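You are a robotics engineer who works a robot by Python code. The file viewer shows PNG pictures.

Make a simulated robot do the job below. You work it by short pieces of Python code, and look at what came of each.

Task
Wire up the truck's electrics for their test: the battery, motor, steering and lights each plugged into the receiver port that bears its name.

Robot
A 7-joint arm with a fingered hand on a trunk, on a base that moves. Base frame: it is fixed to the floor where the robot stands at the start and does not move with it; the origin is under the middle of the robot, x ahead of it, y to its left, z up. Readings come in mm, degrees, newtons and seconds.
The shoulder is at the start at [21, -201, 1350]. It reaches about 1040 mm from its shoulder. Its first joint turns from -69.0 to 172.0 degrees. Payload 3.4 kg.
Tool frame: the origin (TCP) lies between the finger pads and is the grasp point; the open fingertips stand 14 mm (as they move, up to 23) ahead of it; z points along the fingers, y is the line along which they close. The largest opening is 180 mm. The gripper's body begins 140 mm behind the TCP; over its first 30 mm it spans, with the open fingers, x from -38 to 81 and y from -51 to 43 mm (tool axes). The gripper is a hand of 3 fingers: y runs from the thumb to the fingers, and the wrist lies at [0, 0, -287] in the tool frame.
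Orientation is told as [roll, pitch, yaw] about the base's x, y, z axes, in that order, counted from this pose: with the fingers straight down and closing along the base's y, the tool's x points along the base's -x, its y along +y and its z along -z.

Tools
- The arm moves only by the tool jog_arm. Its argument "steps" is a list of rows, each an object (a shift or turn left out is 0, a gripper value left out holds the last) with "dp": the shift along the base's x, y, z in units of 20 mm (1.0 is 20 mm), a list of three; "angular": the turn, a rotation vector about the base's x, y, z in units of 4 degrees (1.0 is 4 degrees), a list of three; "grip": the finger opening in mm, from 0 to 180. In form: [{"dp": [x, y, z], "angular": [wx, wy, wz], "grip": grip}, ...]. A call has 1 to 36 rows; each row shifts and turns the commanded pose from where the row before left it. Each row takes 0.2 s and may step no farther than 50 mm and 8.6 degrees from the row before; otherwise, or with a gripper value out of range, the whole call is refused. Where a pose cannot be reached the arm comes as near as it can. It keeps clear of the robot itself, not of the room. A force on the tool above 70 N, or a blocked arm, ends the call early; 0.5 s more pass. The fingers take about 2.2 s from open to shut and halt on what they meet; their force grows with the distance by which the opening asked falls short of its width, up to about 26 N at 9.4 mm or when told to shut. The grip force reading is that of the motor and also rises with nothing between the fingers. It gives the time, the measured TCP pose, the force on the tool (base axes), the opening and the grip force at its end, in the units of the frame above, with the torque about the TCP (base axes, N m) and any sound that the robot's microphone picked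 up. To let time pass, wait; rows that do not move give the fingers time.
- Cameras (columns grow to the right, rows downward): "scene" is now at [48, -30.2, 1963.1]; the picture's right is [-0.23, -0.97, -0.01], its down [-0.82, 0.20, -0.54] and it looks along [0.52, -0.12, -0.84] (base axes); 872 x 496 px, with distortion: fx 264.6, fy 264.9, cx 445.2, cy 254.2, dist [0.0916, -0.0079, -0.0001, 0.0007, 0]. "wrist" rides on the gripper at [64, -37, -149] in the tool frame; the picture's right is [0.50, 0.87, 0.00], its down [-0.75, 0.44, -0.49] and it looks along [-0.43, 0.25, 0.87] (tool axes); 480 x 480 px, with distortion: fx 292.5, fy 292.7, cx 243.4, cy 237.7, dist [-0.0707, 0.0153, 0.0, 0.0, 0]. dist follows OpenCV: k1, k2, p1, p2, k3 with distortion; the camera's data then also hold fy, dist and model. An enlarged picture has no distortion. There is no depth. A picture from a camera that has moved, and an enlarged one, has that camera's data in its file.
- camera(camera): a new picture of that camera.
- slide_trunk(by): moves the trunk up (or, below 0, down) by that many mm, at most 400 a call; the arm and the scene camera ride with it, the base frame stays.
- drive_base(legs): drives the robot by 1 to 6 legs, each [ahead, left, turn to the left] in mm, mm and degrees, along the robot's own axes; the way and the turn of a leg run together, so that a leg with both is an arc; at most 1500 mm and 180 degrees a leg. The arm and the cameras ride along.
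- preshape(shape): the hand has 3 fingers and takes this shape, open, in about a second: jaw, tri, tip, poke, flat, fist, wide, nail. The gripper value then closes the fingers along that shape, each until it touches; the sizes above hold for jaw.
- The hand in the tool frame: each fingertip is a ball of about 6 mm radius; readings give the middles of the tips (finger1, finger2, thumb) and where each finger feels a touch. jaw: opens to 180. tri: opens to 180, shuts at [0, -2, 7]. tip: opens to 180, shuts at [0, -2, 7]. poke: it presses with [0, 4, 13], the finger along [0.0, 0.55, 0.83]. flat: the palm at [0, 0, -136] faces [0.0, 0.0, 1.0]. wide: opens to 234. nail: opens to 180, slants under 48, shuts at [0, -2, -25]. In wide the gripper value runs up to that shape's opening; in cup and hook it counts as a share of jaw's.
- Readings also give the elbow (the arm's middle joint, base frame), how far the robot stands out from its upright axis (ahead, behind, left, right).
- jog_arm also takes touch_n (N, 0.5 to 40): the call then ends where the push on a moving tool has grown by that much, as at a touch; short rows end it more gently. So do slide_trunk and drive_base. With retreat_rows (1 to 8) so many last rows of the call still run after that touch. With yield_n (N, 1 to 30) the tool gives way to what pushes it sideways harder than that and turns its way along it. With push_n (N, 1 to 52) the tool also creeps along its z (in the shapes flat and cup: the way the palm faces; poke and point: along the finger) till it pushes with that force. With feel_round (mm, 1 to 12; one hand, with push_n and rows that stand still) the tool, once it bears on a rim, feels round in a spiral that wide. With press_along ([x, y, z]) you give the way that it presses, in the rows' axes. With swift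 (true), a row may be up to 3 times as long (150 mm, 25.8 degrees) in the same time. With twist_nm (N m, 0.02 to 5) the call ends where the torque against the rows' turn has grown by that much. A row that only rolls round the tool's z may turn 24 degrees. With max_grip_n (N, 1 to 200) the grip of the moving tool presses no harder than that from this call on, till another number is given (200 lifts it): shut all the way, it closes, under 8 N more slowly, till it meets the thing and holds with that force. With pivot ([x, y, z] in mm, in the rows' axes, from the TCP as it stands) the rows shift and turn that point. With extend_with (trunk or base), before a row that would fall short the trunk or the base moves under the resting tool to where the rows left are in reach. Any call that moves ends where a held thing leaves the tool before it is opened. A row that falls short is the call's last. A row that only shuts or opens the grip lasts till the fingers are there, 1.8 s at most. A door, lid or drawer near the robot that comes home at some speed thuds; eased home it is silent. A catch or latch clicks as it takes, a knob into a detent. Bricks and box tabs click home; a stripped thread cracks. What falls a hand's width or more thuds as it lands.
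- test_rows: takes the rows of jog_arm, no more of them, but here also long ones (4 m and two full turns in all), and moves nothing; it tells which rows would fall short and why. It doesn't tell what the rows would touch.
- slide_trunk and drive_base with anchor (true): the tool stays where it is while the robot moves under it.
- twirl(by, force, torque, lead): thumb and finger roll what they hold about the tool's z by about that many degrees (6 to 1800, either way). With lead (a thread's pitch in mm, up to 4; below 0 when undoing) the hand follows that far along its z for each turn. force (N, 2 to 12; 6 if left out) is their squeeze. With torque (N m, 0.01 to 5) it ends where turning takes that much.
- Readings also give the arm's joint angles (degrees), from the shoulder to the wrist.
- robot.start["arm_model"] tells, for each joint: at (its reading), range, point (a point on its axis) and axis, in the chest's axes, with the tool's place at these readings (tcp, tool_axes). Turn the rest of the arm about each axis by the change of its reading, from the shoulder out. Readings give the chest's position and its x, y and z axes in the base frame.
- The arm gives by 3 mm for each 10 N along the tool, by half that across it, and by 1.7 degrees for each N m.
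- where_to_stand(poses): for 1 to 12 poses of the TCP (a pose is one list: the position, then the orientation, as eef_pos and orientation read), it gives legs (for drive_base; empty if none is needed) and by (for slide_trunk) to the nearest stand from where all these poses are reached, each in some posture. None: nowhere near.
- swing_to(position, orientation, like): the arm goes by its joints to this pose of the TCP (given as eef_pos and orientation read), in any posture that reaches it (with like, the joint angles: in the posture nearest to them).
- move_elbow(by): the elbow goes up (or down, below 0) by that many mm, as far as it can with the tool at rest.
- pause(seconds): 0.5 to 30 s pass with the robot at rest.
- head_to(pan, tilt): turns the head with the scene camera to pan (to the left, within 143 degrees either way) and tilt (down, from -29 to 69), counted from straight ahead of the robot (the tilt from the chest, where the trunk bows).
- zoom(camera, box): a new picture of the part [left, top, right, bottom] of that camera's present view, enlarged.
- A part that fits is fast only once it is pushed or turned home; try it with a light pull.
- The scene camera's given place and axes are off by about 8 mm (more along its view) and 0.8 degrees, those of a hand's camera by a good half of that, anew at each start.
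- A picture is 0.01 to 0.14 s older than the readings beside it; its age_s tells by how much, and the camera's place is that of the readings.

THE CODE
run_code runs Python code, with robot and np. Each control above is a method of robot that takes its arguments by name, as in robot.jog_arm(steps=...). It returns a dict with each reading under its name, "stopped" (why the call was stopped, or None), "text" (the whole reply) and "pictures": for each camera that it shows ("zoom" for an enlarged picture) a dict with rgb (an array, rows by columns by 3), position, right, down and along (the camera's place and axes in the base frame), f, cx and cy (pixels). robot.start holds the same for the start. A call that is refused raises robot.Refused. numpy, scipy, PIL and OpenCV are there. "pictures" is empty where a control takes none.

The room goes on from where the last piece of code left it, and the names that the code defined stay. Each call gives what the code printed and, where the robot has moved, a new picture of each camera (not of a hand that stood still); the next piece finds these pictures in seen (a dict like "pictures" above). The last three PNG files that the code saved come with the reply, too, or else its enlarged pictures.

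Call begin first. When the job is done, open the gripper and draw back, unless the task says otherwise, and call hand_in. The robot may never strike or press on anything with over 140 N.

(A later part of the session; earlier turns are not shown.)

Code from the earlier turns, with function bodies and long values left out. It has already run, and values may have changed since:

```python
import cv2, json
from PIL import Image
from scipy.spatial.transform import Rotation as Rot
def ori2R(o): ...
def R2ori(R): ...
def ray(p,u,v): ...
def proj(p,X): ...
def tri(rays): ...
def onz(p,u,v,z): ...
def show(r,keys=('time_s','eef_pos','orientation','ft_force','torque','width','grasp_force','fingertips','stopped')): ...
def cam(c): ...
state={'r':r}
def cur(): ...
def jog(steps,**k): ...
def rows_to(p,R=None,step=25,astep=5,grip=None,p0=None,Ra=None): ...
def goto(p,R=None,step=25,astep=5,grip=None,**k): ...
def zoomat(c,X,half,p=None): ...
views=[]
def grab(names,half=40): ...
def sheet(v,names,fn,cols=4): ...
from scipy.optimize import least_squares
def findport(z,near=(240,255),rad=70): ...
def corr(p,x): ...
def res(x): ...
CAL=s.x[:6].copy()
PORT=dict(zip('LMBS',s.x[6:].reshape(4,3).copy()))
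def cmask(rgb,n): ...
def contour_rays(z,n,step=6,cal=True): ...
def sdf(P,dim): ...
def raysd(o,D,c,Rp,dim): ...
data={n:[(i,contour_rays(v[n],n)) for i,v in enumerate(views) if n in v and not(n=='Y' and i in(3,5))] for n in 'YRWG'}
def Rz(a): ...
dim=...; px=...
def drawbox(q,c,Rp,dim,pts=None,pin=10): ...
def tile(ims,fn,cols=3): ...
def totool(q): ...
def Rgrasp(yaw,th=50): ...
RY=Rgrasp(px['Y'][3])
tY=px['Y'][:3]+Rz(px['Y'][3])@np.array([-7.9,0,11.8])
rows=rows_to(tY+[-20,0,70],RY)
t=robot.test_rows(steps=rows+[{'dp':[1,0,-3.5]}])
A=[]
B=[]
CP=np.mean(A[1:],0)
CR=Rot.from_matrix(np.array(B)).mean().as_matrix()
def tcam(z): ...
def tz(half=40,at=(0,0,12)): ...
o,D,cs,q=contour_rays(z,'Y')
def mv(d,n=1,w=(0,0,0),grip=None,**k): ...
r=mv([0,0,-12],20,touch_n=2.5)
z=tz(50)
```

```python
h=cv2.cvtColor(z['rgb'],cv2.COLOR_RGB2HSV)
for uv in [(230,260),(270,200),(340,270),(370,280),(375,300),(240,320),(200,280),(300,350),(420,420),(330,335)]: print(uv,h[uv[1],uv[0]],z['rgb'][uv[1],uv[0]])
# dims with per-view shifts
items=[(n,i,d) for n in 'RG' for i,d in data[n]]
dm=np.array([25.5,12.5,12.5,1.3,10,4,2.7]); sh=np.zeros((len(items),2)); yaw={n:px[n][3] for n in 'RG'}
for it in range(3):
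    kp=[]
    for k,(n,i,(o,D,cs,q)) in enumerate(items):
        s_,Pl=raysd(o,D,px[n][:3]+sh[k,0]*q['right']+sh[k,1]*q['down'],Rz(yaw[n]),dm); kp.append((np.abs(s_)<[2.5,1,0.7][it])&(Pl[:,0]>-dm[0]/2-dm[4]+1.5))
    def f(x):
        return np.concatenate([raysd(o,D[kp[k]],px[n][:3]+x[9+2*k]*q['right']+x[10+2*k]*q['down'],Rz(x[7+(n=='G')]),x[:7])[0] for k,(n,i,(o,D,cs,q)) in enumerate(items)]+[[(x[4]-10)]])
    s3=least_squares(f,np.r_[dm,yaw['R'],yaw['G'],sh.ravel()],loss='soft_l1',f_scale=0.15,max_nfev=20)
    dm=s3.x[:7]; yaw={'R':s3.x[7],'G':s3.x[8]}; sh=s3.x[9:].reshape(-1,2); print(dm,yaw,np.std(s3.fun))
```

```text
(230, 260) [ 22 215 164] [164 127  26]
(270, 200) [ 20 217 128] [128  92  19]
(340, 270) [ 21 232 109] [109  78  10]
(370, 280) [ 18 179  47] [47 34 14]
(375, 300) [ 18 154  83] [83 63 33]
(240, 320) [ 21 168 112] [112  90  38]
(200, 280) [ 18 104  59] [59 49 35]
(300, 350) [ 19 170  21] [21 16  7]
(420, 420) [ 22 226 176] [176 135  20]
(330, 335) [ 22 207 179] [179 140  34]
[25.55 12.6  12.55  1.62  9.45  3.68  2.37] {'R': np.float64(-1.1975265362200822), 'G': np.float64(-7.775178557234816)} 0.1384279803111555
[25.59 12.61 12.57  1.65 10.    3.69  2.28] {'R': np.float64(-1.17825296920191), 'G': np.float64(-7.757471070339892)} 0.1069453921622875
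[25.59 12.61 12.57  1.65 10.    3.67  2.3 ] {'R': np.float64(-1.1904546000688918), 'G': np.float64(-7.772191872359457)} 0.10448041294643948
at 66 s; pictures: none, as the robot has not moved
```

```python
dim=dm.copy()
def cmask(rgb,n):
    g=cv2.GaussianBlur(rgb,(3,3),0)
    h=cv2.cvtColor(g,cv2.COLOR_RGB2HSV).astype(int); H,S,V=h[...,0],h[...,1],h[...,2]
    if n=='G': m=(H>48)&(H<78)&(S>90)&(V>25)
    if n=='R': m=((H<7)|(H>172))&(S>150)&(V>40)
    if n=='Y': m=(H>17)&(H<30)&(S>192)&(V>58)
    if n=='W': m=(S<60)&(V>80)&((H<40)|(S<15))
    m=cv2.morphologyEx(m.astype(np.uint8),cv2.MORPH_OPEN,np.ones((3,3),np.uint8))
    return m,(H>=78)&(H<100)&(S>60)
def fitpose(z,n,c0,Rp0,prior,draw='a.png',gates=(4,1.5,0.6)):
    # all in the tool frame; prior(c,Rp)->residuals
    o,D,cs,q=contour_rays(tcam(z),n,step=4)
    x=np.zeros(6)
    def pose(x): return c0+x[:3],Rp0@Rot.from_rotvec(x[3:],degrees=True).as_matrix()
    for g in gates:
        s_,Pl=raysd(o,D,*pose(x),dim); kp=(np.abs(s_)<g)&(Pl[:,0]>-dim[0]/2-dim[4]+1.5)
        def f(x): return np.r_[raysd(o,D[kp],*pose(x),dim)[0],np.array(prior(*pose(x)))]
        so=least_squares(f,x+1e-3,loss='soft_l1',f_scale=0.2,x_scale=[1,1,1,3,3,3]); x=so.x
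    c,Rp=pose(x)
    if draw: Image.fromarray(np.hstack([z['rgb'],drawbox(q,c,Rp,dim,cs[kp])])).save(draw)
    print('fit rms',round(float(np.std(so.fun)),3),'n',kp.sum())
    return c,Rp
def table_prior(hz):
    c,Rc=cur()
    def pr(cc,Rp): return [3*((Rc@cc)[2]-hz),30*(Rc@Rp)[2,0],30*(Rc@Rp)[2,1]]
    return pr
c,Rc=cur()
ct,Rt=fitpose(z,'Y',Rc.T@(px['Y'][:3]+[0,2,1]-c),Rc.T@Rz(px['Y'][3]),table_prior(-17.7+6.3))
print('plug in base',c+Rc@ct,Rot.from_matrix(Rc@Rt).as_euler('xyz',degrees=True))
print('tips in plug frame',(np.array(state['r']['fingertips'])-ct)@Rt,' axis pt',(np.array([0,0,7])-ct)@Rt)
```

```text
fit rms 0.12 n 122
plug in base [ 640.72 -116.67  807.1 ] [ -0.02  -0.08 -10.31]
tips in plug frame [[ -8.5  -16.03   0.51]
 [ -9.37  15.06   0.14]
 [  8.64  -0.51  20.5 ]]  axis pt [-3.47  0.    6.9 ]
at 66 s; pictures: a.png
```

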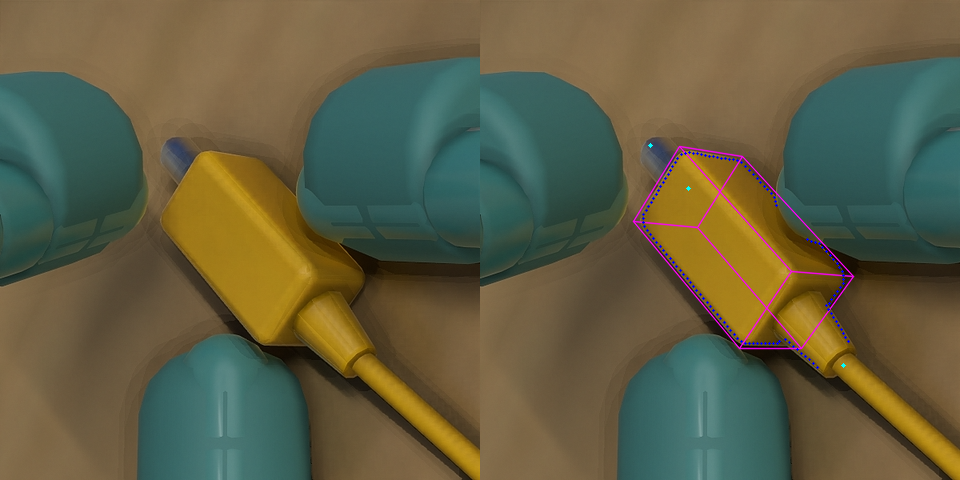

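```python
def show(r,keys=('time_s','eef_pos','orientation','ft_force','mean force','torque','width','grasp_force','fingertips','touch','sound','stopped')):
    print({k:r[k] for k in keys if k in r})
r=mv([0,0,0.7]); r=mv([1,-0.2,0],grip=20); 
r=mv([0,0,-1.0],2); show(r)
r=jog([{'grip':13},{},{}]); show(r)
z1=tz(50)
r=jog([{'grip':8},{},{}]); show(r)
z=tz(50); Image.fromarray(np.hstack([z1['rgb'],z['rgb']])).save('a.png')
print(r.keys())
```

```text
{'time_s': 68.2, 'eef_pos': [631.0, -115.0, 818.6], 'orientation': [-49.9, -0.2, 80.5], 'ft_force': [1.3, 0.3, 0.8], 'torque': [0.01, 0.02, 0.01], 'width': 18.8, 'grasp_force': 0.1, 'fingertips': [[15.3, 8.2, 7.2], [-13.8, 8.5, 6.7], [0.4, -16.1, 8.7]], 'touch': [None, [-12.6, 11.0, 14.9], None], 'stopped': None}
{'time_s': 70.2, 'eef_pos': [632.1, -114.7, 817.0], 'orientation': [-49.8, -0.3, 80.6], 'ft_force': [0.6, 0.0, 0.7], 'mean force': [0.01, -0.09, 0.3], 'torque': [-0.04, -0.01, 0.03], 'width': 11.8, 'grasp_force': 0.1, 'fingertips': [[13.0, 6.6, 8.2], [-12.2, 6.4, 8.3], [0.1, -12.9, 8.0]], 'touch': [[6.9, 5.9, 8.4], [-5.8, 7.5, 8.2], None], 'stopped': 'stopped in row 3: the held thing left the tool; the commanded pose is now the measured one'}
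{'time_s': 71.5, 'eef_pos': [632.2, -114.8, 816.9], 'orientation': [-50.0, -0.4, 80.5], 'ft_force': [-0.1, -0.6, 0.4], 'mean force': [0.08, -0.3, 0.23], 'torque': [0.05, 0.0, 0.03], 'width': 11.0, 'grasp_force': 9.6, 'fingertips': [[10.7, 3.6, 6.9], [-9.8, 3.7, 6.9], [0.3, -6.2, 5.2]], 'touch': [[7.2, 4.4, 6.2], [-5.6, 3.3, 6.8], [-0.4, -2.7, 7.4]], 'stopped': None}
dict_keys(['stopped', 'text', 'time_s', 'eef_pos', 'orientation', 'ft_force', 'mean force', 'torque', 'width', 'grasp_force', 'shape', 'fingertips', 'touch', 'joint angles', 'elbow', "joints allow a turn about the tool's z of", 'trunk travel left (down, up)', 'robot x, y, heading', 'stands out', 'chest position', 'chest axes', 'head pan, tilt', 'pictures'])
at 71 s; pictures: scene, wrist, a.png
```

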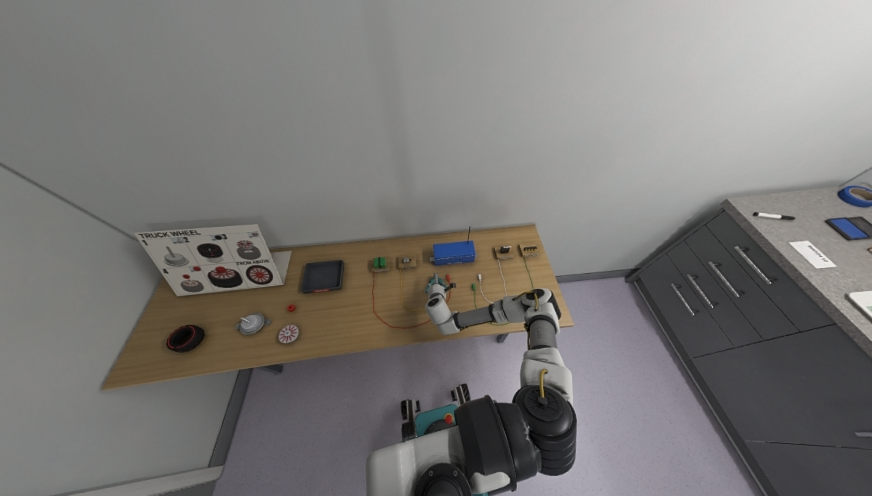

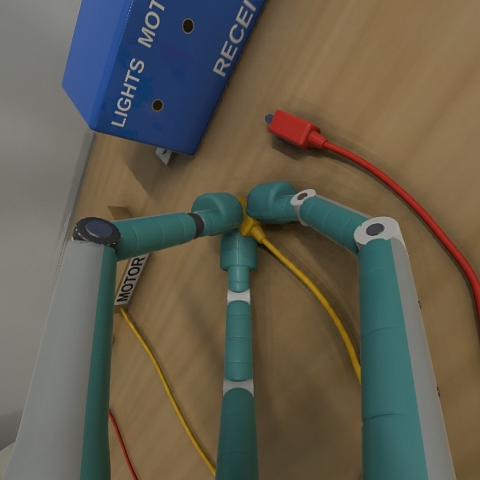

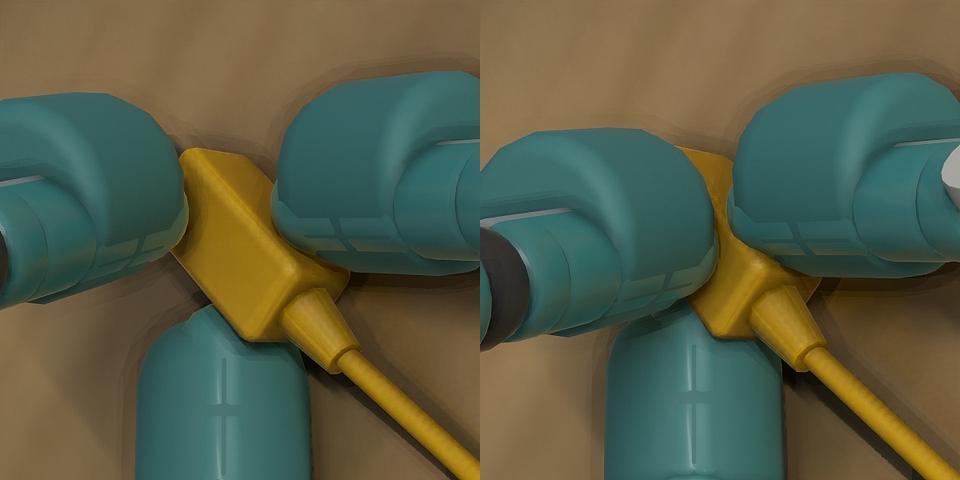

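```python
r=mv([0,0,10],4); show(r)
z1=tz(40)
r=mv([0,0,27],6); show(r)
z=tz(40); Image.fromarray(np.hstack([z1['rgb'],z['rgb']])).save('a.png')
c,Rc=cur()
zs=zoomat('scene',c+[10,0,-10],30); Image.fromarray(zs['rgb']).save('b.png')
```

```text
{'time_s': 72.9, 'eef_pos': [631.7, -114.0, 827.6], 'orientation': [-50.0, -0.4, 80.5], 'ft_force': [0.2, 0.4, -0.4], 'torque': [-0.01, 0.02, 0.0], 'width': 9.8, 'grasp_force': 6.7, 'fingertips': [[11.0, 5.3, 7.5], [-9.5, 5.4, 7.2], [0.2, -5.1, 5.3]], 'touch': [[7.8, 5.3, 7.3], [-6.7, 5.2, 7.0], [-0.3, -1.9, 8.1]], 'stopped': None}
{'time_s': 74.8, 'eef_pos': [632.4, -115.8, 853.0], 'orientation': [-49.9, -0.4, 80.5], 'ft_force': [0.1, 0.4, -0.6], 'torque': [0.0, -0.01, 0.0], 'width': 9.9, 'grasp_force': 6.5, 'fingertips': [[11.0, 5.3, 7.5], [-9.5, 5.4, 7.2], [0.1, -5.5, 6.5]], 'touch': [[7.3, 5.0, 7.4], [-6.3, 5.3, 7.4], [-0.6, -1.8, 7.7]], 'stopped': None}
at 75 s; pictures: scene, wrist, a.png, b.png
```

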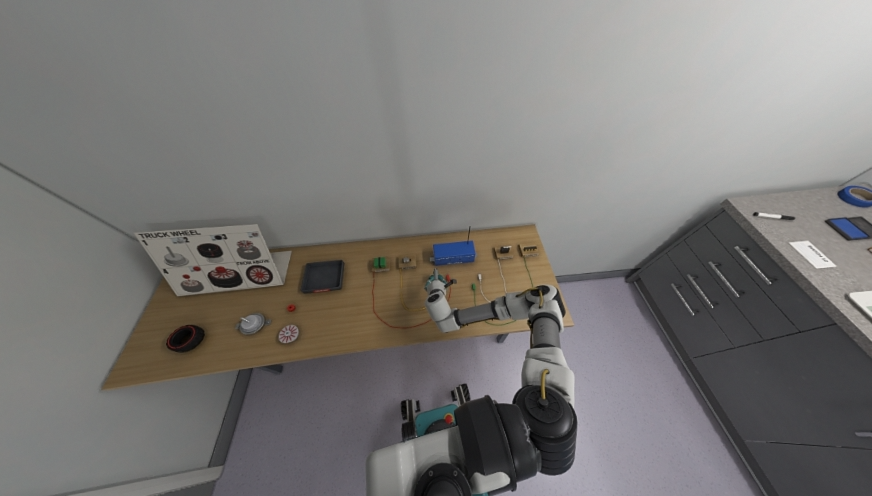

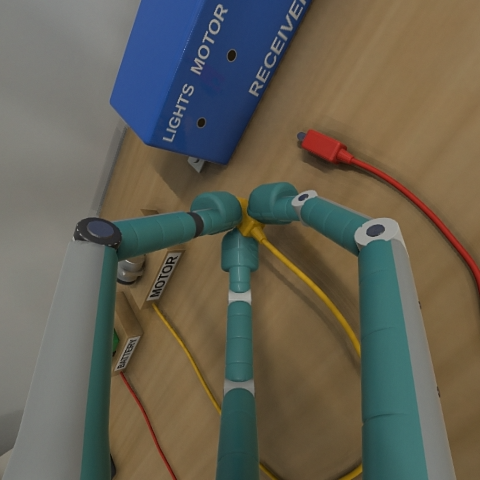

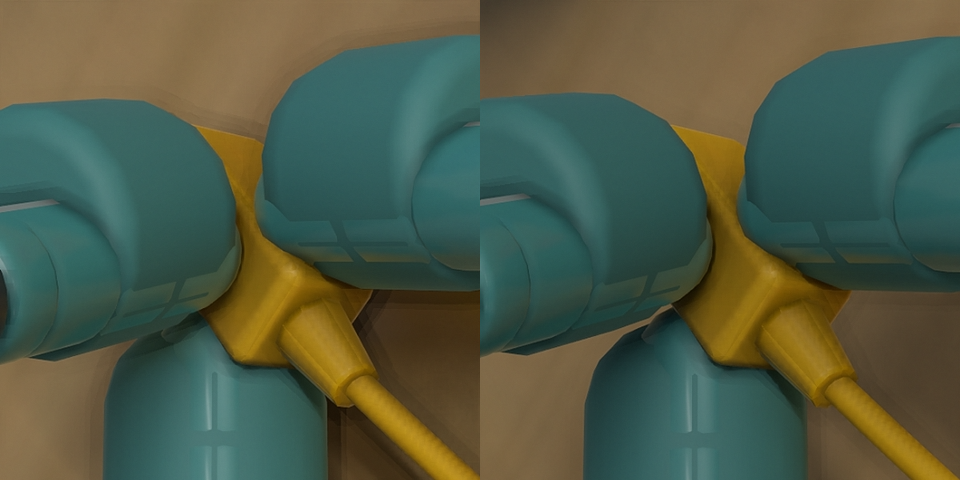

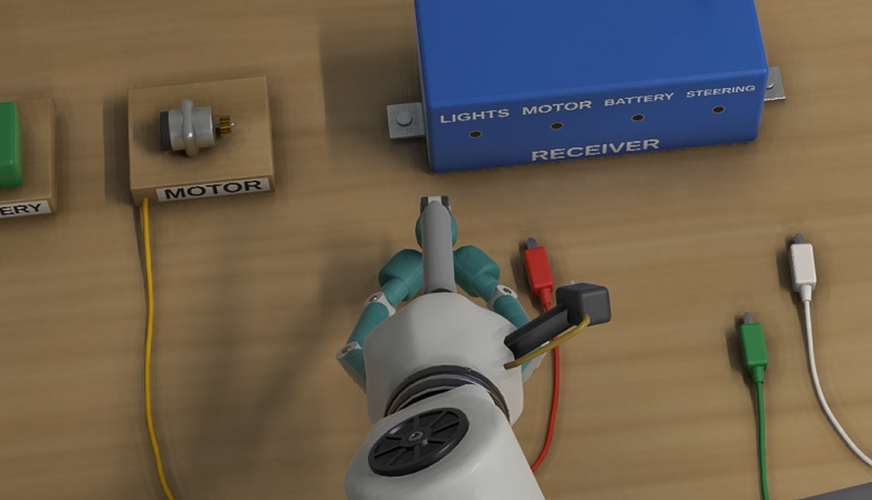

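```python
ct0,Rt0=ct.copy(),Rt.copy()
def hand_prior(c0,Rp0,w=1.0):
    def pr(cc,Rp):
        a=Rot.from_matrix(Rp0.T@Rp).as_rotvec(degrees=True)
        return np.r_[w*0.6*(cc[0]-0.0), w*0.1*(cc[1:]-c0[1:]), w*0.1*a[0], w*0.02*a[1], w*0.05*a[2]]
    return pr
def report(ct,Rt):
    c,Rc=cur()
    print('plug in tool',ct,'base',c+Rc@ct,'rpy',Rot.from_matrix(Rc@Rt).as_euler('xyz',degrees=True),'tip in tool',ct+Rt@[22.8,0,0])
    print('tips in plug frame',((np.array(state['r']['fingertips'])-ct)@Rt).round(1).tolist())
ct,Rt=fitpose(z,'Y',ct0,Rt0,hand_prior(ct0,Rt0),draw='a.png'); report(ct,Rt)
r=jog([{'grip':3},{},{},{}]); show(r)
r=robot.pause(seconds=1.5); state['r']=r; show(r)
z=tz(40)
ct,Rt=fitpose(z,'Y',ct0,Rt0,hand_prior(ct0,Rt0),draw='b.png'); report(ct,Rt)
```

```text
fit rms 0.198 n 47
plug in tool [-0.05  2.42 14.71] base [ 641.98 -117.28  841.68] rpy [-3.64 16.6  -8.02] tip in tool [-0.57 -6.66 35.61]
tips in plug frame [[-8.0, -10.9, -0.6], [-7.9, 9.6, 1.0], [-4.4, -0.9, 10.5]]
{'time_s': 75.9, 'eef_pos': [632.2, -115.6, 852.9], 'orientation': [-49.9, -0.4, 80.5], 'ft_force': [-0.4, 0.6, 0.1], 'mean force': [0.2, 0.04, -0.35], 'torque': [0.01, 0.03, -0.01], 'width': 10.4, 'grasp_force': 26.1, 'fingertips': [[10.5, 4.7, 6.1], [-9.3, 4.3, 6.2], [-0.1, -0.4, 2.8]], 'touch': [[7.3, 5.1, 6.6], [-6.2, 4.5, 5.6], [0.0, 2.3, 5.9]], 'stopped': None}
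{'time_s': 77.4, 'eef_pos': [632.3, -115.7, 852.9], 'orientation': [-49.9, -0.4, 80.5], 'ft_force': [-0.3, -0.6, -0.1], 'mean force': [-0.38, -0.01, -0.15], 'torque': [0.0, -0.03, 0.02], 'width': 9.4, 'grasp_force': 26.2, 'fingertips': [[10.5, 4.7, 6.1], [-9.3, 4.3, 6.2], [-0.1, -0.4, 2.8]], 'touch': [[6.8, 4.5, 6.6], [-6.2, 5.6, 6.5], [0.7, 2.3, 5.7]], 'stopped': None}
fit rms 0.182 n 33
plug in tool [ 0.12  4.33 16.46] base [ 641.97 -117.34  838.99] rpy [ -0.95  12.61 -11.83] tip in tool [ 1.06 -6.19 36.67]
tips in plug frame [[-8.9, -10.8, 4.3], [-9.5, 9.0, 4.9], [-9.9, -0.3, 10.5]]
at 77 s; pictures: scene, wrist, a.png, b.png
```

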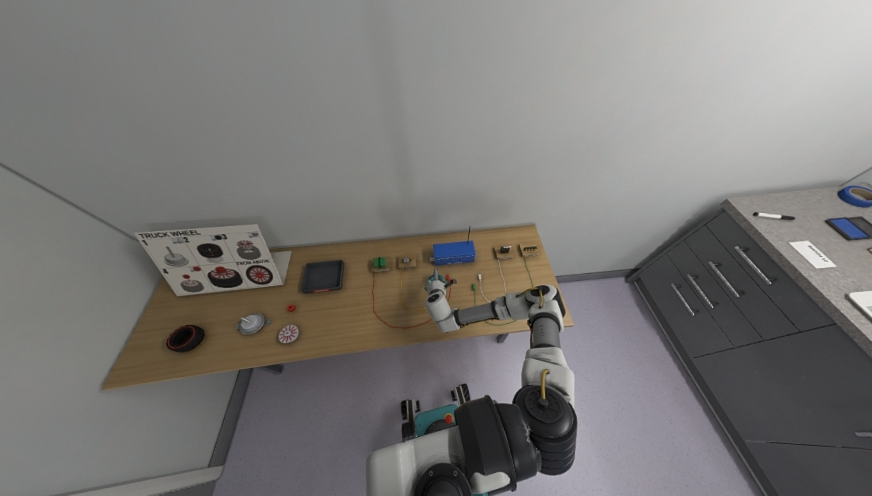

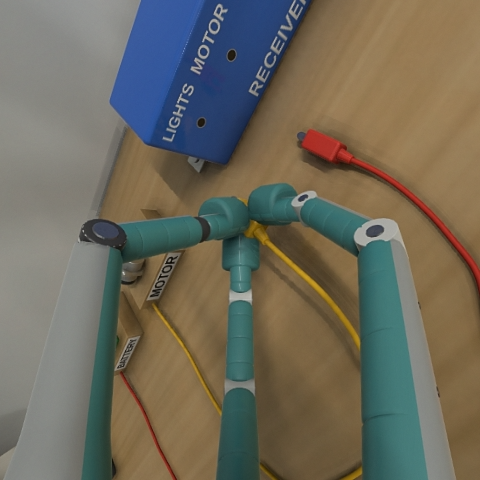

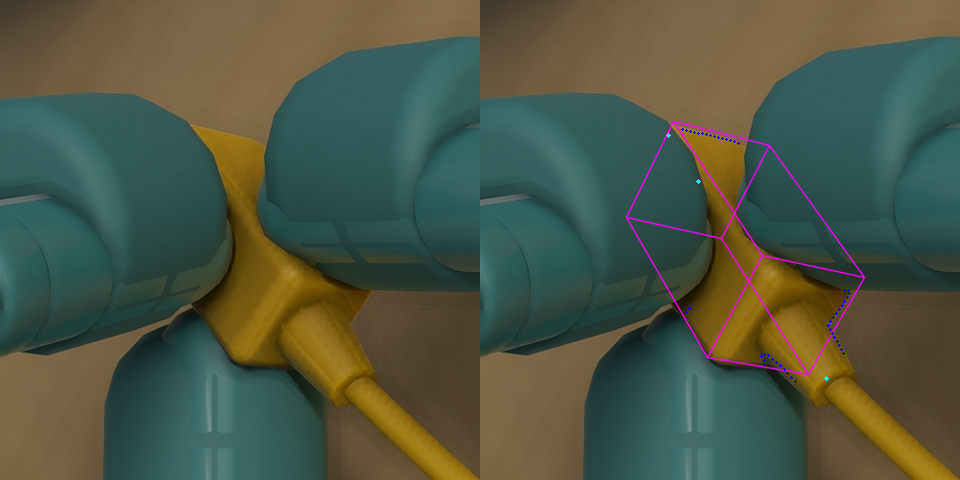

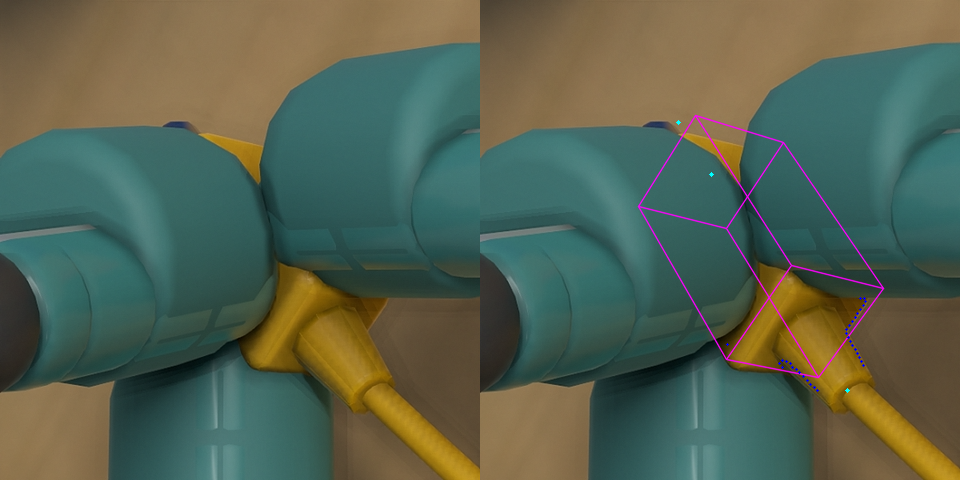

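```python
r=robot.drive_base(legs=[[0,330,0]],anchor=True); state['r']=r; show(r); print(r['robot x, y, heading'],r['joint angles'])
r=robot.slide_trunk(by=-220,anchor=True); state['r']=r; print(r['text'])
```

```text
{'time_s': 84.6, 'eef_pos': [634.2, -105.6, 852.4], 'orientation': [-49.9, -0.5, 81.1], 'ft_force': [-0.1, -0.4, 0.1], 'torque': [0.0, -0.01, -0.04], 'width': 8.0, 'grasp_force': 26.0, 'fingertips': [[10.5, 4.7, 6.1], [-9.3, 4.3, 6.2], [-0.5, -1.0, 3.7]], 'touch': [[7.4, 5.7, 6.1], [-6.0, 4.9, 5.9], [0.3, 1.4, 5.6]], 'stopped': None}
[1.8, 335.6, 0.7] [56.8, 68.8, -105.8, 95.2, -12.8, -34.2, -66.6]
time_s: 88.4
eef_pos: [633.3, -104.6, 854.9]
orientation: [-49.9, -0.4, 81.2]
ft_force: [-0.3, 0.3, -0.7]
torque: [0.0, 0.0, -0.02]
width: 8.1
grasp_force: 26.4
shape: jaw
fingertips: [[10.5, 4.7, 6.1], [-9.3, 4.3, 6.2], [-0.5, -1.0, 3.7]]
touch: [[7.5, 5.2, 6.1], [-6.0, 5.3, 5.9], [0.7, 1.6, 5.9]]
joint angles: [85.0, 88.2, -101.1, 127.2, 21.7, -48.5, -100.4]
elbow: [104.9, -248.0, 1115.5]
trunk travel left (down, up): [-237.0, 306.0]
robot x, y, heading: [1.9, 335.6, 0.7]
stands out: [646.0, 257.0, 256.0, 664.0]
chest position: [43.1, 329.4, 1130.7]
chest axes: [[0.9899, 0.008, -0.1414], [-0.0072, 1.0, 0.006], [0.1414, -0.0049, 0.9899]]
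head pan, tilt: [-13.6, 57.3]
at 88 s; pictures: scene, wrist
```

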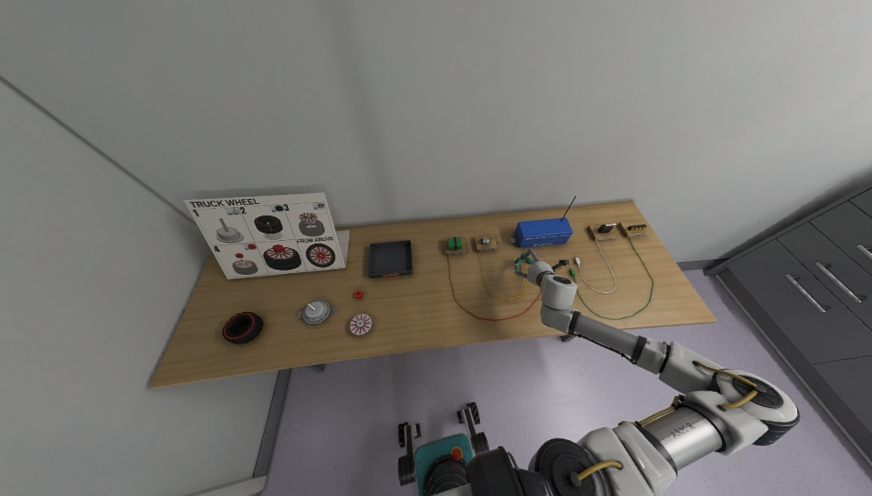

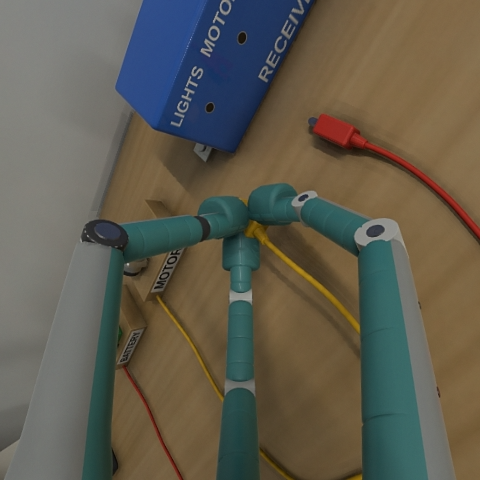

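```python
YAW=-7.1; N=Rz(YAW)[:,0]; Lf=Rz(YAW)[:,1]; UP=np.array([0,0,1.])
Rin=Rgrasp(YAW,62)
tip_t=np.array([0.5,-7,36.])
r=goto(PORT['M']-40*N-Rin@tip_t,Rin,step=8,astep=2); show(r); print(r['joint angles'])
def szoom(X,half=14):
    p=cam('scene'); u,v=proj(p,np.array(X,float)); hx=round(half*872/496)
    return robot.zoom(camera='scene',box=[int(u)-hx,int(v)-half,int(u)+hx,int(v)+half])['pictures']['zoom']
zs=szoom(PORT['M']-40*N,16); Image.fromarray(zs['rgb']).save('b.png'); print(zs['f'],zs['rgb'].shape)
z=tz(40); Image.fromarray(z['rgb']).save('a.png')
```

```text
{'time_s': 91.9, 'eef_pos': [632.4, -192.9, 852.3], 'orientation': [-62.0, 0.2, 82.9], 'ft_force': [0.1, -0.2, 0.3], 'torque': [-0.02, 0.0, -0.01], 'width': 8.0, 'grasp_force': 25.6, 'fingertips': [[10.5, 4.7, 6.1], [-9.3, 4.3, 6.2], [-0.5, -1.0, 3.7]], 'touch': [[7.0, 4.9, 6.4], [-6.7, 5.0, 6.0], [-0.5, 1.8, 6.3]], 'stopped': None}
[81.0, 95.5, -106.2, 113.5, -12.0, -25.5, -76.8]
4175.4 (500, 872, 3)
at 92 s; pictures: scene, wrist, b.png, a.png
```

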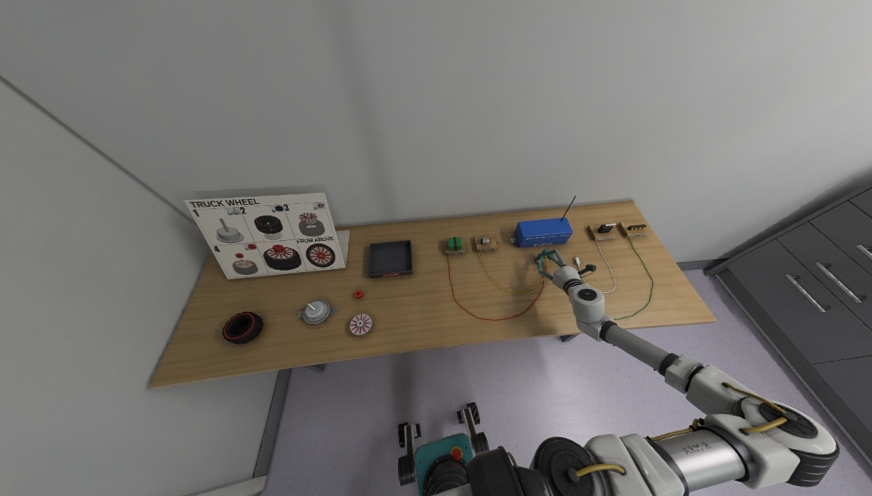

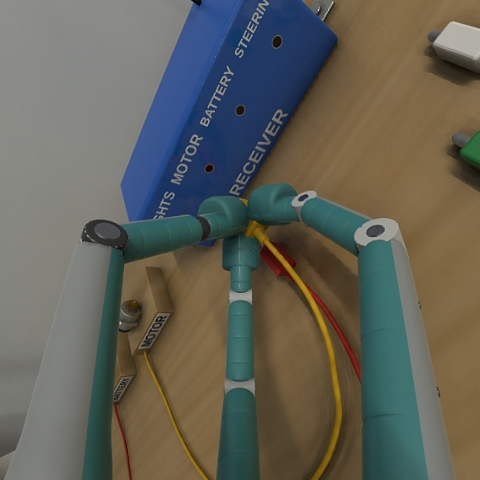

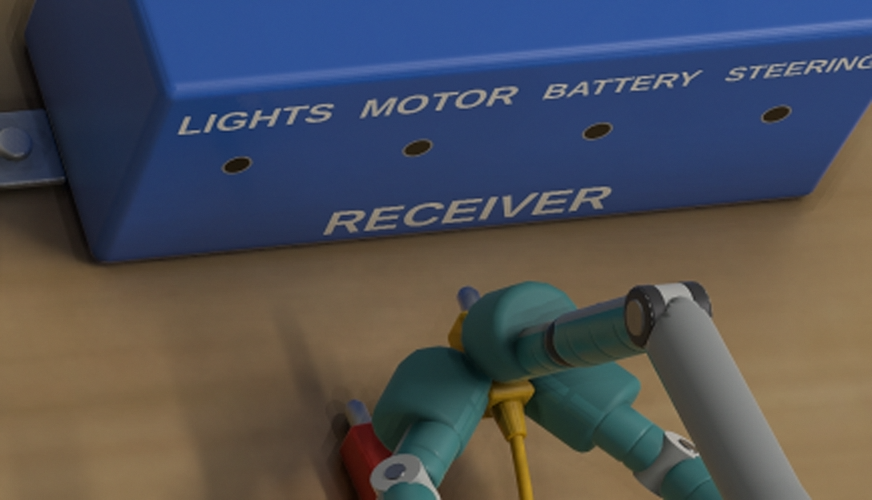

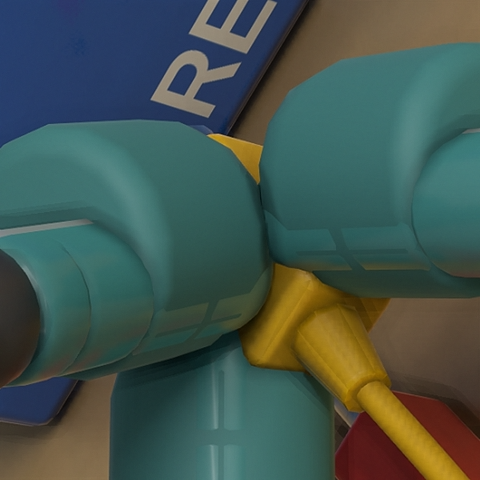

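```python
def port_offset(verbose=True):
    # ports seen by the wrist camera, in the tool frame: corrects the base-frame pose reading
    p=cam('wrist'); c,Rc=cur(); out={}
    for n in 'LMBS':
        u,v=proj(corr(p,CAL),PORT[n])
        if 30<u<450 and 30<v<450:
            zz=robot.zoom(camera='wrist',box=[int(u)-30,int(v)-30,int(u)+30,int(v)+30])['pictures']['zoom']
            q=corr(tcam(zz),CAL); b=findport(zz,near=proj(q,Rc.T@(PORT[n]-c)),rad=50)
            if b is not None and b[1]>1500: out[n]=(q,b[0],b[1])
    def f(d):
        o=[]
        for n,(q,uv,a) in out.items():
            X=Rc.T@(PORT[n]-c-d); o+=list((proj(q,X)-uv)*np.linalg.norm(X-q['position'])/q['f']/0.15)
        return np.r_[o,d/1.2]
    so=least_squares(f,np.zeros(3))
    if verbose: print({n:o[2] for n,o in out.items()},'tcp corr',so.x,'res',so.fun[:-3]*0.15)
    return c+so.x
def scene_local(zs,names='LMBS'):
    im=zs['rgb'].astype(float); m=((im[...,2]<im[...,0]+25)).astype(np.uint8)
    k,lab,st,ce=cv2.connectedComponentsWithStats(m)
    cands=[ce[i] for i in range(1,k) if 80<st[i,4]<2500 and im[lab==i].mean()<75]
    pr={n:proj(zs,PORT[n]) for n in names}
    best=None
    for cd in cands:
        for n in names:
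            d=cd-pr[n]
            if np.hypot(*d)>zs['f']*0.022: continue
            mt={m_:min(cands,key=lambda e:np.hypot(*(e-pr[m_]-d))) for m_ in names}
            mt={m_:e for m_,e in mt.items() if np.hypot(*(e-pr[m_]-d))<10}
            if best is None or len(mt)>len(best): best=mt
    def f(x):
        q=corr(zs,x); return np.r_[np.concatenate([(proj(q,PORT[n])-e)/0.7 for n,e in best.items()]),x[:3]/6,x[3:]/0.6]
    so=least_squares(f,np.zeros(6)); print('scene cal',so.x,list(best),so.fun[:-6]*0.7)
    return corr(zs,so.x),so.x
ctrue=port_offset(); qs,SC=scene_local(zs)
Image.fromarray(cv2.resize(z['rgb'],None,fx=2,fy=2,interpolation=cv2.INTER_CUBIC)).save('a.png')
Image.fromarray(cv2.resize(zs['rgb'][260:500,380:620],None,fx=4,fy=4,interpolation=cv2.INTER_CUBIC)).save('b.png')
```

```text
{'M': np.int32(4345)} tcp corr [-0.45 -3.93 -2.38] res [ 0.06 -0.04]
scene cal [ 0.93 -0.97  2.02  0.13 -0.29  0.08] ['L', 'M', 'B', 'S'] [-0.28 -0.02  0.46 -0.08  0.11  0.12 -0.29 -0.03]
at 92 s; pictures: a.png, b.png
```

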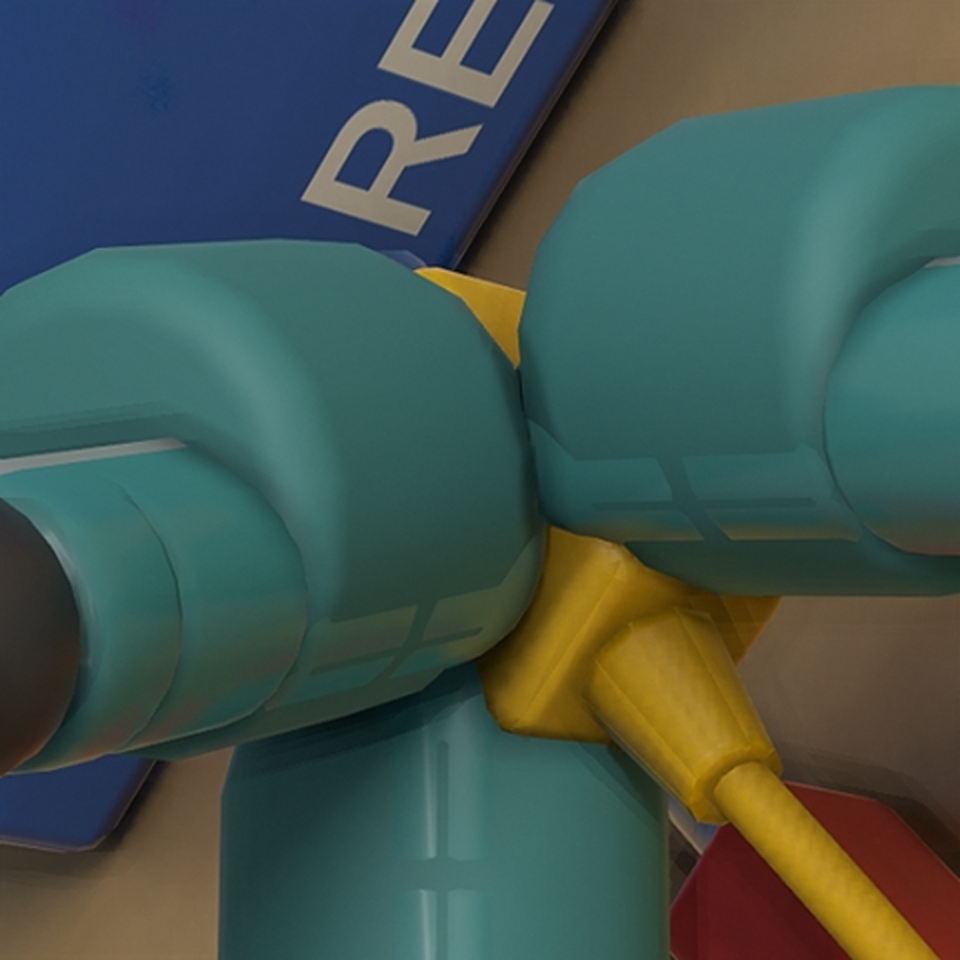

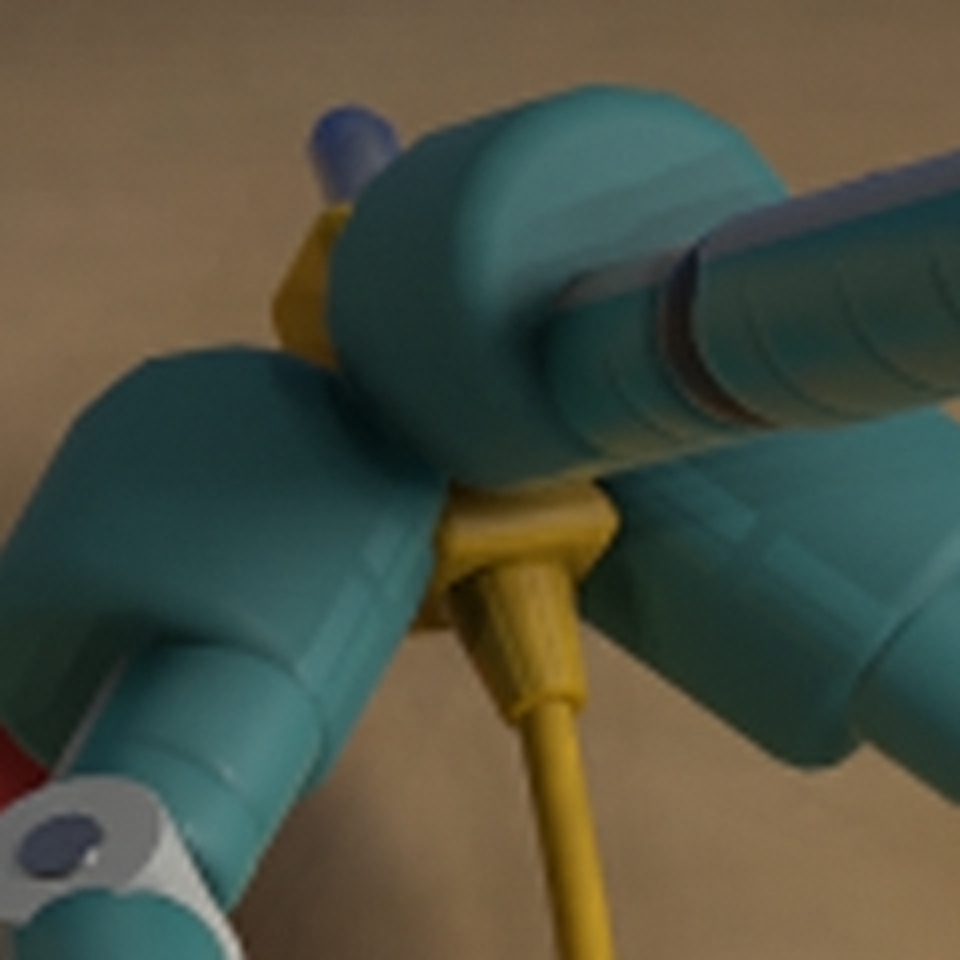

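```python
def port_offset(verbose=True):
    p=cam('wrist'); c,Rc=cur(); out={}
    for n in 'LMBS':
        u,v=proj(corr(tcam(p),CAL),Rc.T@(PORT[n]-c-OFF))
        if 30<u<450 and 30<v<450:
            zz=robot.zoom(camera='wrist',box=[int(u)-30,int(v)-30,int(u)+30,int(v)+30])['pictures']['zoom']
            q=corr(tcam(zz),CAL); X=Rc.T@(PORT[n]-c-OFF); b=findport(zz,near=proj(q,X),rad=90)
            if b is None: continue
            ring=np.array([Rc.T@(PORT[n]+3.6*(np.cos(a)*Lf+np.sin(a)*UP)-c-OFF) for a in np.linspace(0,6.28,40)])
            ea=cv2.contourArea(proj(q,ring).astype(np.float32))
            if verbose: print(n,'area ratio',round(b[1]/ea,2),end='; ')
            if 0.8<b[1]/ea<1.25: out[n]=(q,b[0],b[1])
    def f(d):
        o=[]
        for n,(q,uv,a) in out.items():
            X=Rc.T@(PORT[n]-c-d); o+=list((proj(q,X)-uv)*np.linalg.norm(X-q['position'])/q['f']/0.15)
        return np.r_[o,(d-OFF)/1.5]
    so=least_squares(f,OFF+0.01)
    if verbose: print('tcp corr',so.x,'res',so.fun[:-3]*0.15)
    return c+so.x
OFF=np.array([-1,-3.9,-2.])
ctrue=port_offset()
def allcont(rgb,n,step,roi=None):
    m,teal=cmask(rgb,n)
    pts=[]
    for cs in cv2.findContours(m,cv2.RETR_EXTERNAL,cv2.CHAIN_APPROX_NONE)[0]:
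        if len(cs)>25: pts+=list(cs[::step,0,:])
    td=cv2.dilate(teal.astype(np.uint8),np.ones((11,11),np.uint8))
    pts=np.array([p for p in pts if 3<p[0]<m.shape[1]-4 and 3<p[1]<m.shape[0]-4])
    return pts.astype(float),td[pts[:,1],pts[:,0]]>0
def fit2(z,n,c0,Rp0,wpts=(),spts=(),qs=None,ctrue=None,behind=lambda p:(p[:,1]>335)&(p[:,0]<330),gates=(3,1.2,0.6),fn='a.png'):
    q=corr(tcam(z),CAL); pts,tl=allcont(z['rgb'],n,3)
    eq=~tl|behind(pts); D=np.array([ray(q,*p)[1] for p in pts]); o=q['position']
    _,Rc=cur(); x=np.zeros(6)
    def pose(x): return c0+x[:3],Rp0@Rot.from_rotvec(x[3:],degrees=True).as_matrix()
    for g in gates:
        s_,Pl=raysd(o,D,*pose(x),dim); ok=(Pl[:,0]>-dim[0]/2-dim[4]+1.5); kp=(np.abs(s_)<g)&ok&eq
        def f(x):
            cc,Rp=pose(x); r_=[raysd(o,D[kp],cc,Rp,dim)[0]/0.25/3]
            for P,uv,sg in wpts: r_.append((proj(q,cc+Rp@np.array(P))-uv)*180/q['f']/sg)
            for P,uv,sg in spts: r_.append((proj(qs,ctrue+Rc@(cc+Rp@np.array(P)))-uv)*1150/qs['f']/sg)
            r_.append([cc[0]/1.0,x[1]/5,x[2]/5,x[3]/5,x[4]/20,x[5]/8])
            return np.concatenate(r_)
        so=least_squares(f,x+1e-3,loss='soft_l1',f_scale=1.0,x_scale=[1,1,1,3,3,3]); x=so.x
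    cc,Rp=pose(x); print('n',kp.sum(),'rms',np.std(so.fun[:kp.sum()])*0.75,'pt res',so.fun[kp.sum():-6])
    print('sd',np.sqrt(np.diag(np.linalg.inv(so.jac.T@so.jac))))
    ims=[drawbox(q,cc,Rp,dim,pts[kp],pin=7.5)]
    if qs is not None:
        im=drawbox(qs,ctrue+Rc@cc,Rc@Rp,dim,pin=7.5); u,v=proj(qs,ctrue+Rc@cc).astype(int); u=min(max(u,120),750); v=min(max(v,120),380)
        ims.append(cv2.resize(im[v-120:v+120,u-120:u+120],(480,480),interpolation=cv2.INTER_CUBIC))
    Image.fromarray(np.hstack(ims)).save(fn)
    return cc,Rp
def rel(ct,Rt,ctrue,port):
    _,Rc=cur(); F=Rz(YAW)
    tip=F.T@(ctrue+Rc@(ct+Rt@[22.8,0,0])-PORT[port])
    print('pin tip in port frame',tip,'rpy',Rot.from_matrix(F.T@Rc@Rt).as_euler('xyz',degrees=True),'plug in tool',ct)
    print('tips in plug frame',((np.array(state['r']['fingertips'])-ct)@Rt).round(1).tolist())
    return tip
CE=[-22.8,0,0]; PS=[20.3,0,0]
ct1,Rt1=fit2(z,'Y',ct,Rt,wpts=[(CE,(368.7,391.2),0.25)],spts=[(CE,(516.4,435.9),0.4),(PS,(468.4,296.6),0.4)],qs=qs,ctrue=ctrue)
tip=rel(ct1,Rt1,ctrue,'M')
```

```text
M area ratio 1.23; B area ratio 1.21; S area ratio 1.21; tcp corr [ 0.38 -3.75 -3.02] res [-0.11 -0.08  0.05 -0.    0.05  0.07]
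n 82 rms 0.21416894926872146 pt res [-0.18  0.43  0.49  0.49 -1.68 -0.25]
sd [0.23 0.29 0.47 3.71 0.91 0.62]
pin tip in port frame [-41.42  -1.13  -5.11] rpy [-4.91  0.59 -0.15] plug in tool [-0.15  4.03 14.81]
tips in plug frame [[-8.0, -10.9, 2.5], [-7.8, 8.8, 4.5], [-7.5, -0.5, 9.6]]
at 92 s; pictures: a.png
```

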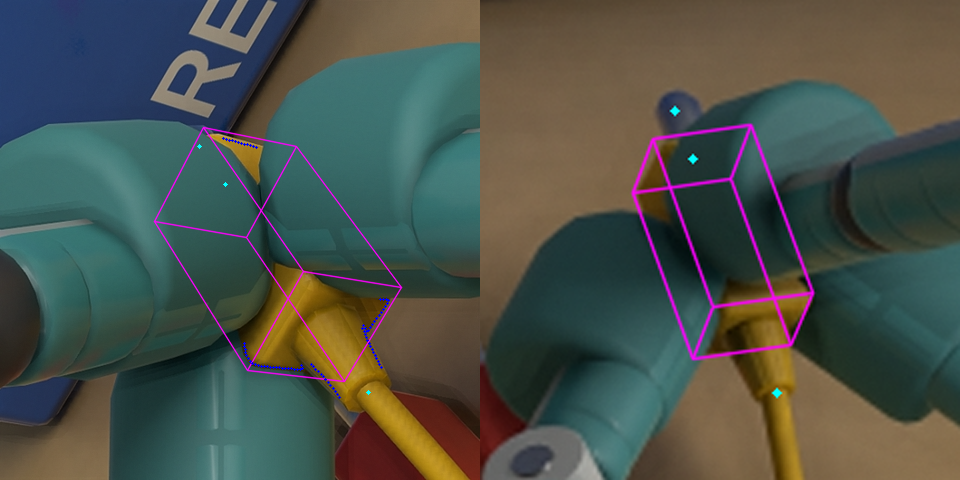

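```python
F=Rz(YAW)
r=mv(F@(np.array([-5,0,0])-tip),10,touch_n=4); show(r)
state['r']=robot.pause(seconds=0.5)
OFF=np.array([0.4,-3.75,-3.0])
ctrue=port_offset()
zs=szoom(PORT['M']-20*N,16); qs,SC=scene_local(zs)
z=tz(40)
_,Rc=cur()
print('pred',proj(qs,ctrue+Rc@(ct1+Rt1@PS)),proj(qs,ctrue+Rc@(ct1+Rt1@CE)))
rel(ct1,Rt1,ctrue,'M')
im=drawbox(qs,ctrue+Rc@ct1,Rc@Rt1,dim,pin=7.5)
Image.fromarray(im).save('b.png')
Image.fromarray(drawbox(corr(tcam(z),CAL),ct1,Rt1,dim,pin=7.5)).save('a.png')
```

```text
{'time_s': 94.3, 'eef_pos': [670.1, -197.3, 856.6], 'orientation': [-61.8, 0.0, 82.8], 'ft_force': [0.3, -0.7, 0.2], 'torque': [-0.01, 0.01, 0.0], 'width': 8.0, 'grasp_force': 25.6, 'fingertips': [[10.5, 4.7, 6.1], [-9.3, 4.3, 6.2], [-0.5, -1.0, 3.7]], 'touch': [[7.0, 4.6, 6.2], [-6.4, 4.7, 6.1], [-0.3, 2.2, 5.9]], 'stopped': None}
M area ratio 1.06; B area ratio 1.2; S area ratio 1.19; tcp corr [-0.91 -1.34 -2.19] res [ 0.06  0.21  0.15 -0.13 -0.19 -0.04]
scene cal [ 0.6  -0.9   1.52  0.12 -0.28  0.07] ['L', 'M', 'B', 'S'] [-0.33  0.02  0.52 -0.12  0.1   0.12 -0.29 -0.02]
pred [452.88 233.88] [501.76 369.6 ]
pin tip in port frame [-5.11  1.11  0.22] rpy [-4.71  0.59 -0.35] plug in tool [-0.15  4.03 14.81]
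tips in plug frame [[-8.0, -10.9, 2.5], [-7.8, 8.8, 4.5], [-7.5, -0.5, 9.6]]
at 95 s; pictures: scene, wrist, b.png, a.png
```

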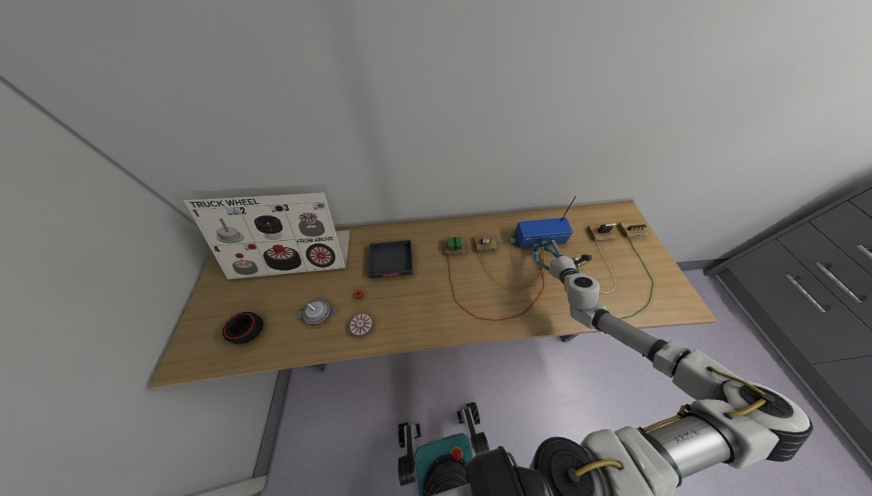

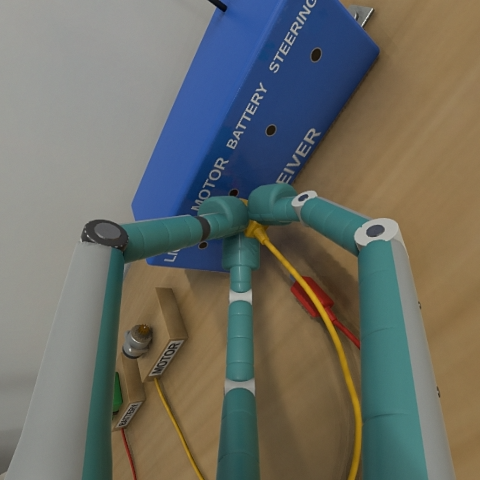

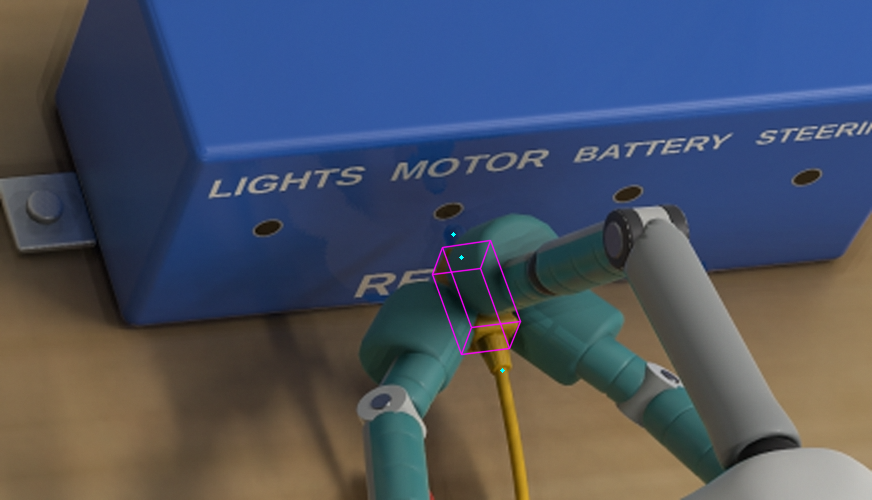

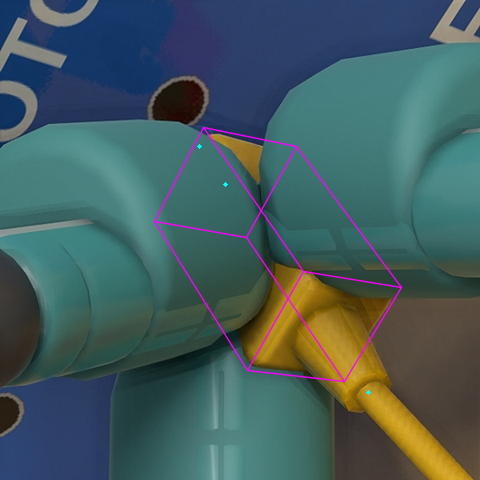

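```python
def pf(r,tag=''):
    f=F.T@np.array(r.get('mean force',r['ft_force'])); p=F.T@(np.array(r['eef_pos'])-P0)
    snd=[l for l in r['text'].split('\n') if 'sound' in l or 'click' in l or 'heard' in l]
    print(tag,'d',p,'F',f,'grip',r['grasp_force'],'tips',r['fingertips'],snd,r['stopped'] or '')
    return f
P0=cur()[0]
r=mv(F@[2,-0.9,-0.1],2); pf(r)
tot=2
for k in range(7):
    r=jog([{'dp':(N*0.75/20).tolist()}]*2+[{},{},{}],touch_n=8); tot+=1.5; f=pf(r,tot)
    if np.linalg.norm(f)>6 or r['stopped']: break
z=tz(40); zs=szoom(PORT['M']-20*N,16)
Image.fromarray(zs['rgb']).save('b.png')
Image.fromarray(drawbox(corr(tcam(z),CAL),ct1,Rt1,dim,pin=7.5)).save('a.png')
```

```text
d [ 1.46 -0.42  0.8 ] F [-0.1   0.79  0.4 ] grip 25.5 tips [[10.5, 4.7, 6.1], [-9.3, 4.3, 6.2], [-0.5, -1.0, 3.7]] [] 
3.5 d [ 2.98 -1.24  2.  ] F [ 0.31 -0.31 -0.04] grip 26.2 tips [[10.5, 4.7, 6.1], [-9.3, 4.3, 6.2], [-0.5, -1.0, 3.7]] [] 
5.0 d [ 3.93 -1.63  0.4 ] F [ 0.02  0.01 -0.39] grip 26.3 tips [[10.5, 4.7, 6.1], [-9.3, 4.3, 6.2], [-0.5, -1.0, 3.7]] [] 
6.5 d [ 5.23 -1.57  0.3 ] F [ 0.41 -0.24  0.02] grip 25.8 tips [[10.5, 4.7, 6.1], [-9.3, 4.3, 6.2], [-0.5, -1.0, 3.7]] [] 
8.0 d [ 6.87 -0.96  0.6 ] F [-1.57  1.04 -0.32] grip 26.2 tips [[10.5, 4.7, 6.1], [-9.3, 4.3, 6.2], [-0.5, -1.0, 3.7]] [] 
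9.5 d [ 8.1 -0.3  0.4] F [-2.63  0.93 -0.68] grip 25.9 tips [[10.5, 4.7, 6.1], [-9.3, 4.3, 6.2], [-0.5, -1.0, 3.7]] [] 
11.0 d [ 8.45 -1.47  0.2 ] F [-4.16  0.9  -0.01] grip 26.2 tips [[10.5, 4.7, 6.1], [-9.3, 4.3, 6.2], [-0.5, -1.0, 3.7]] [] 
12.5 d [9.43 0.37 1.1 ] F [-5.27  0.46  0.33] grip 26.4 tips [[10.5, 4.7, 6.1], [-9.3, 4.3, 6.2], [-0.5, -1.0, 3.7]] []
at 105 s; pictures: scene, wrist, b.png, a.png
```

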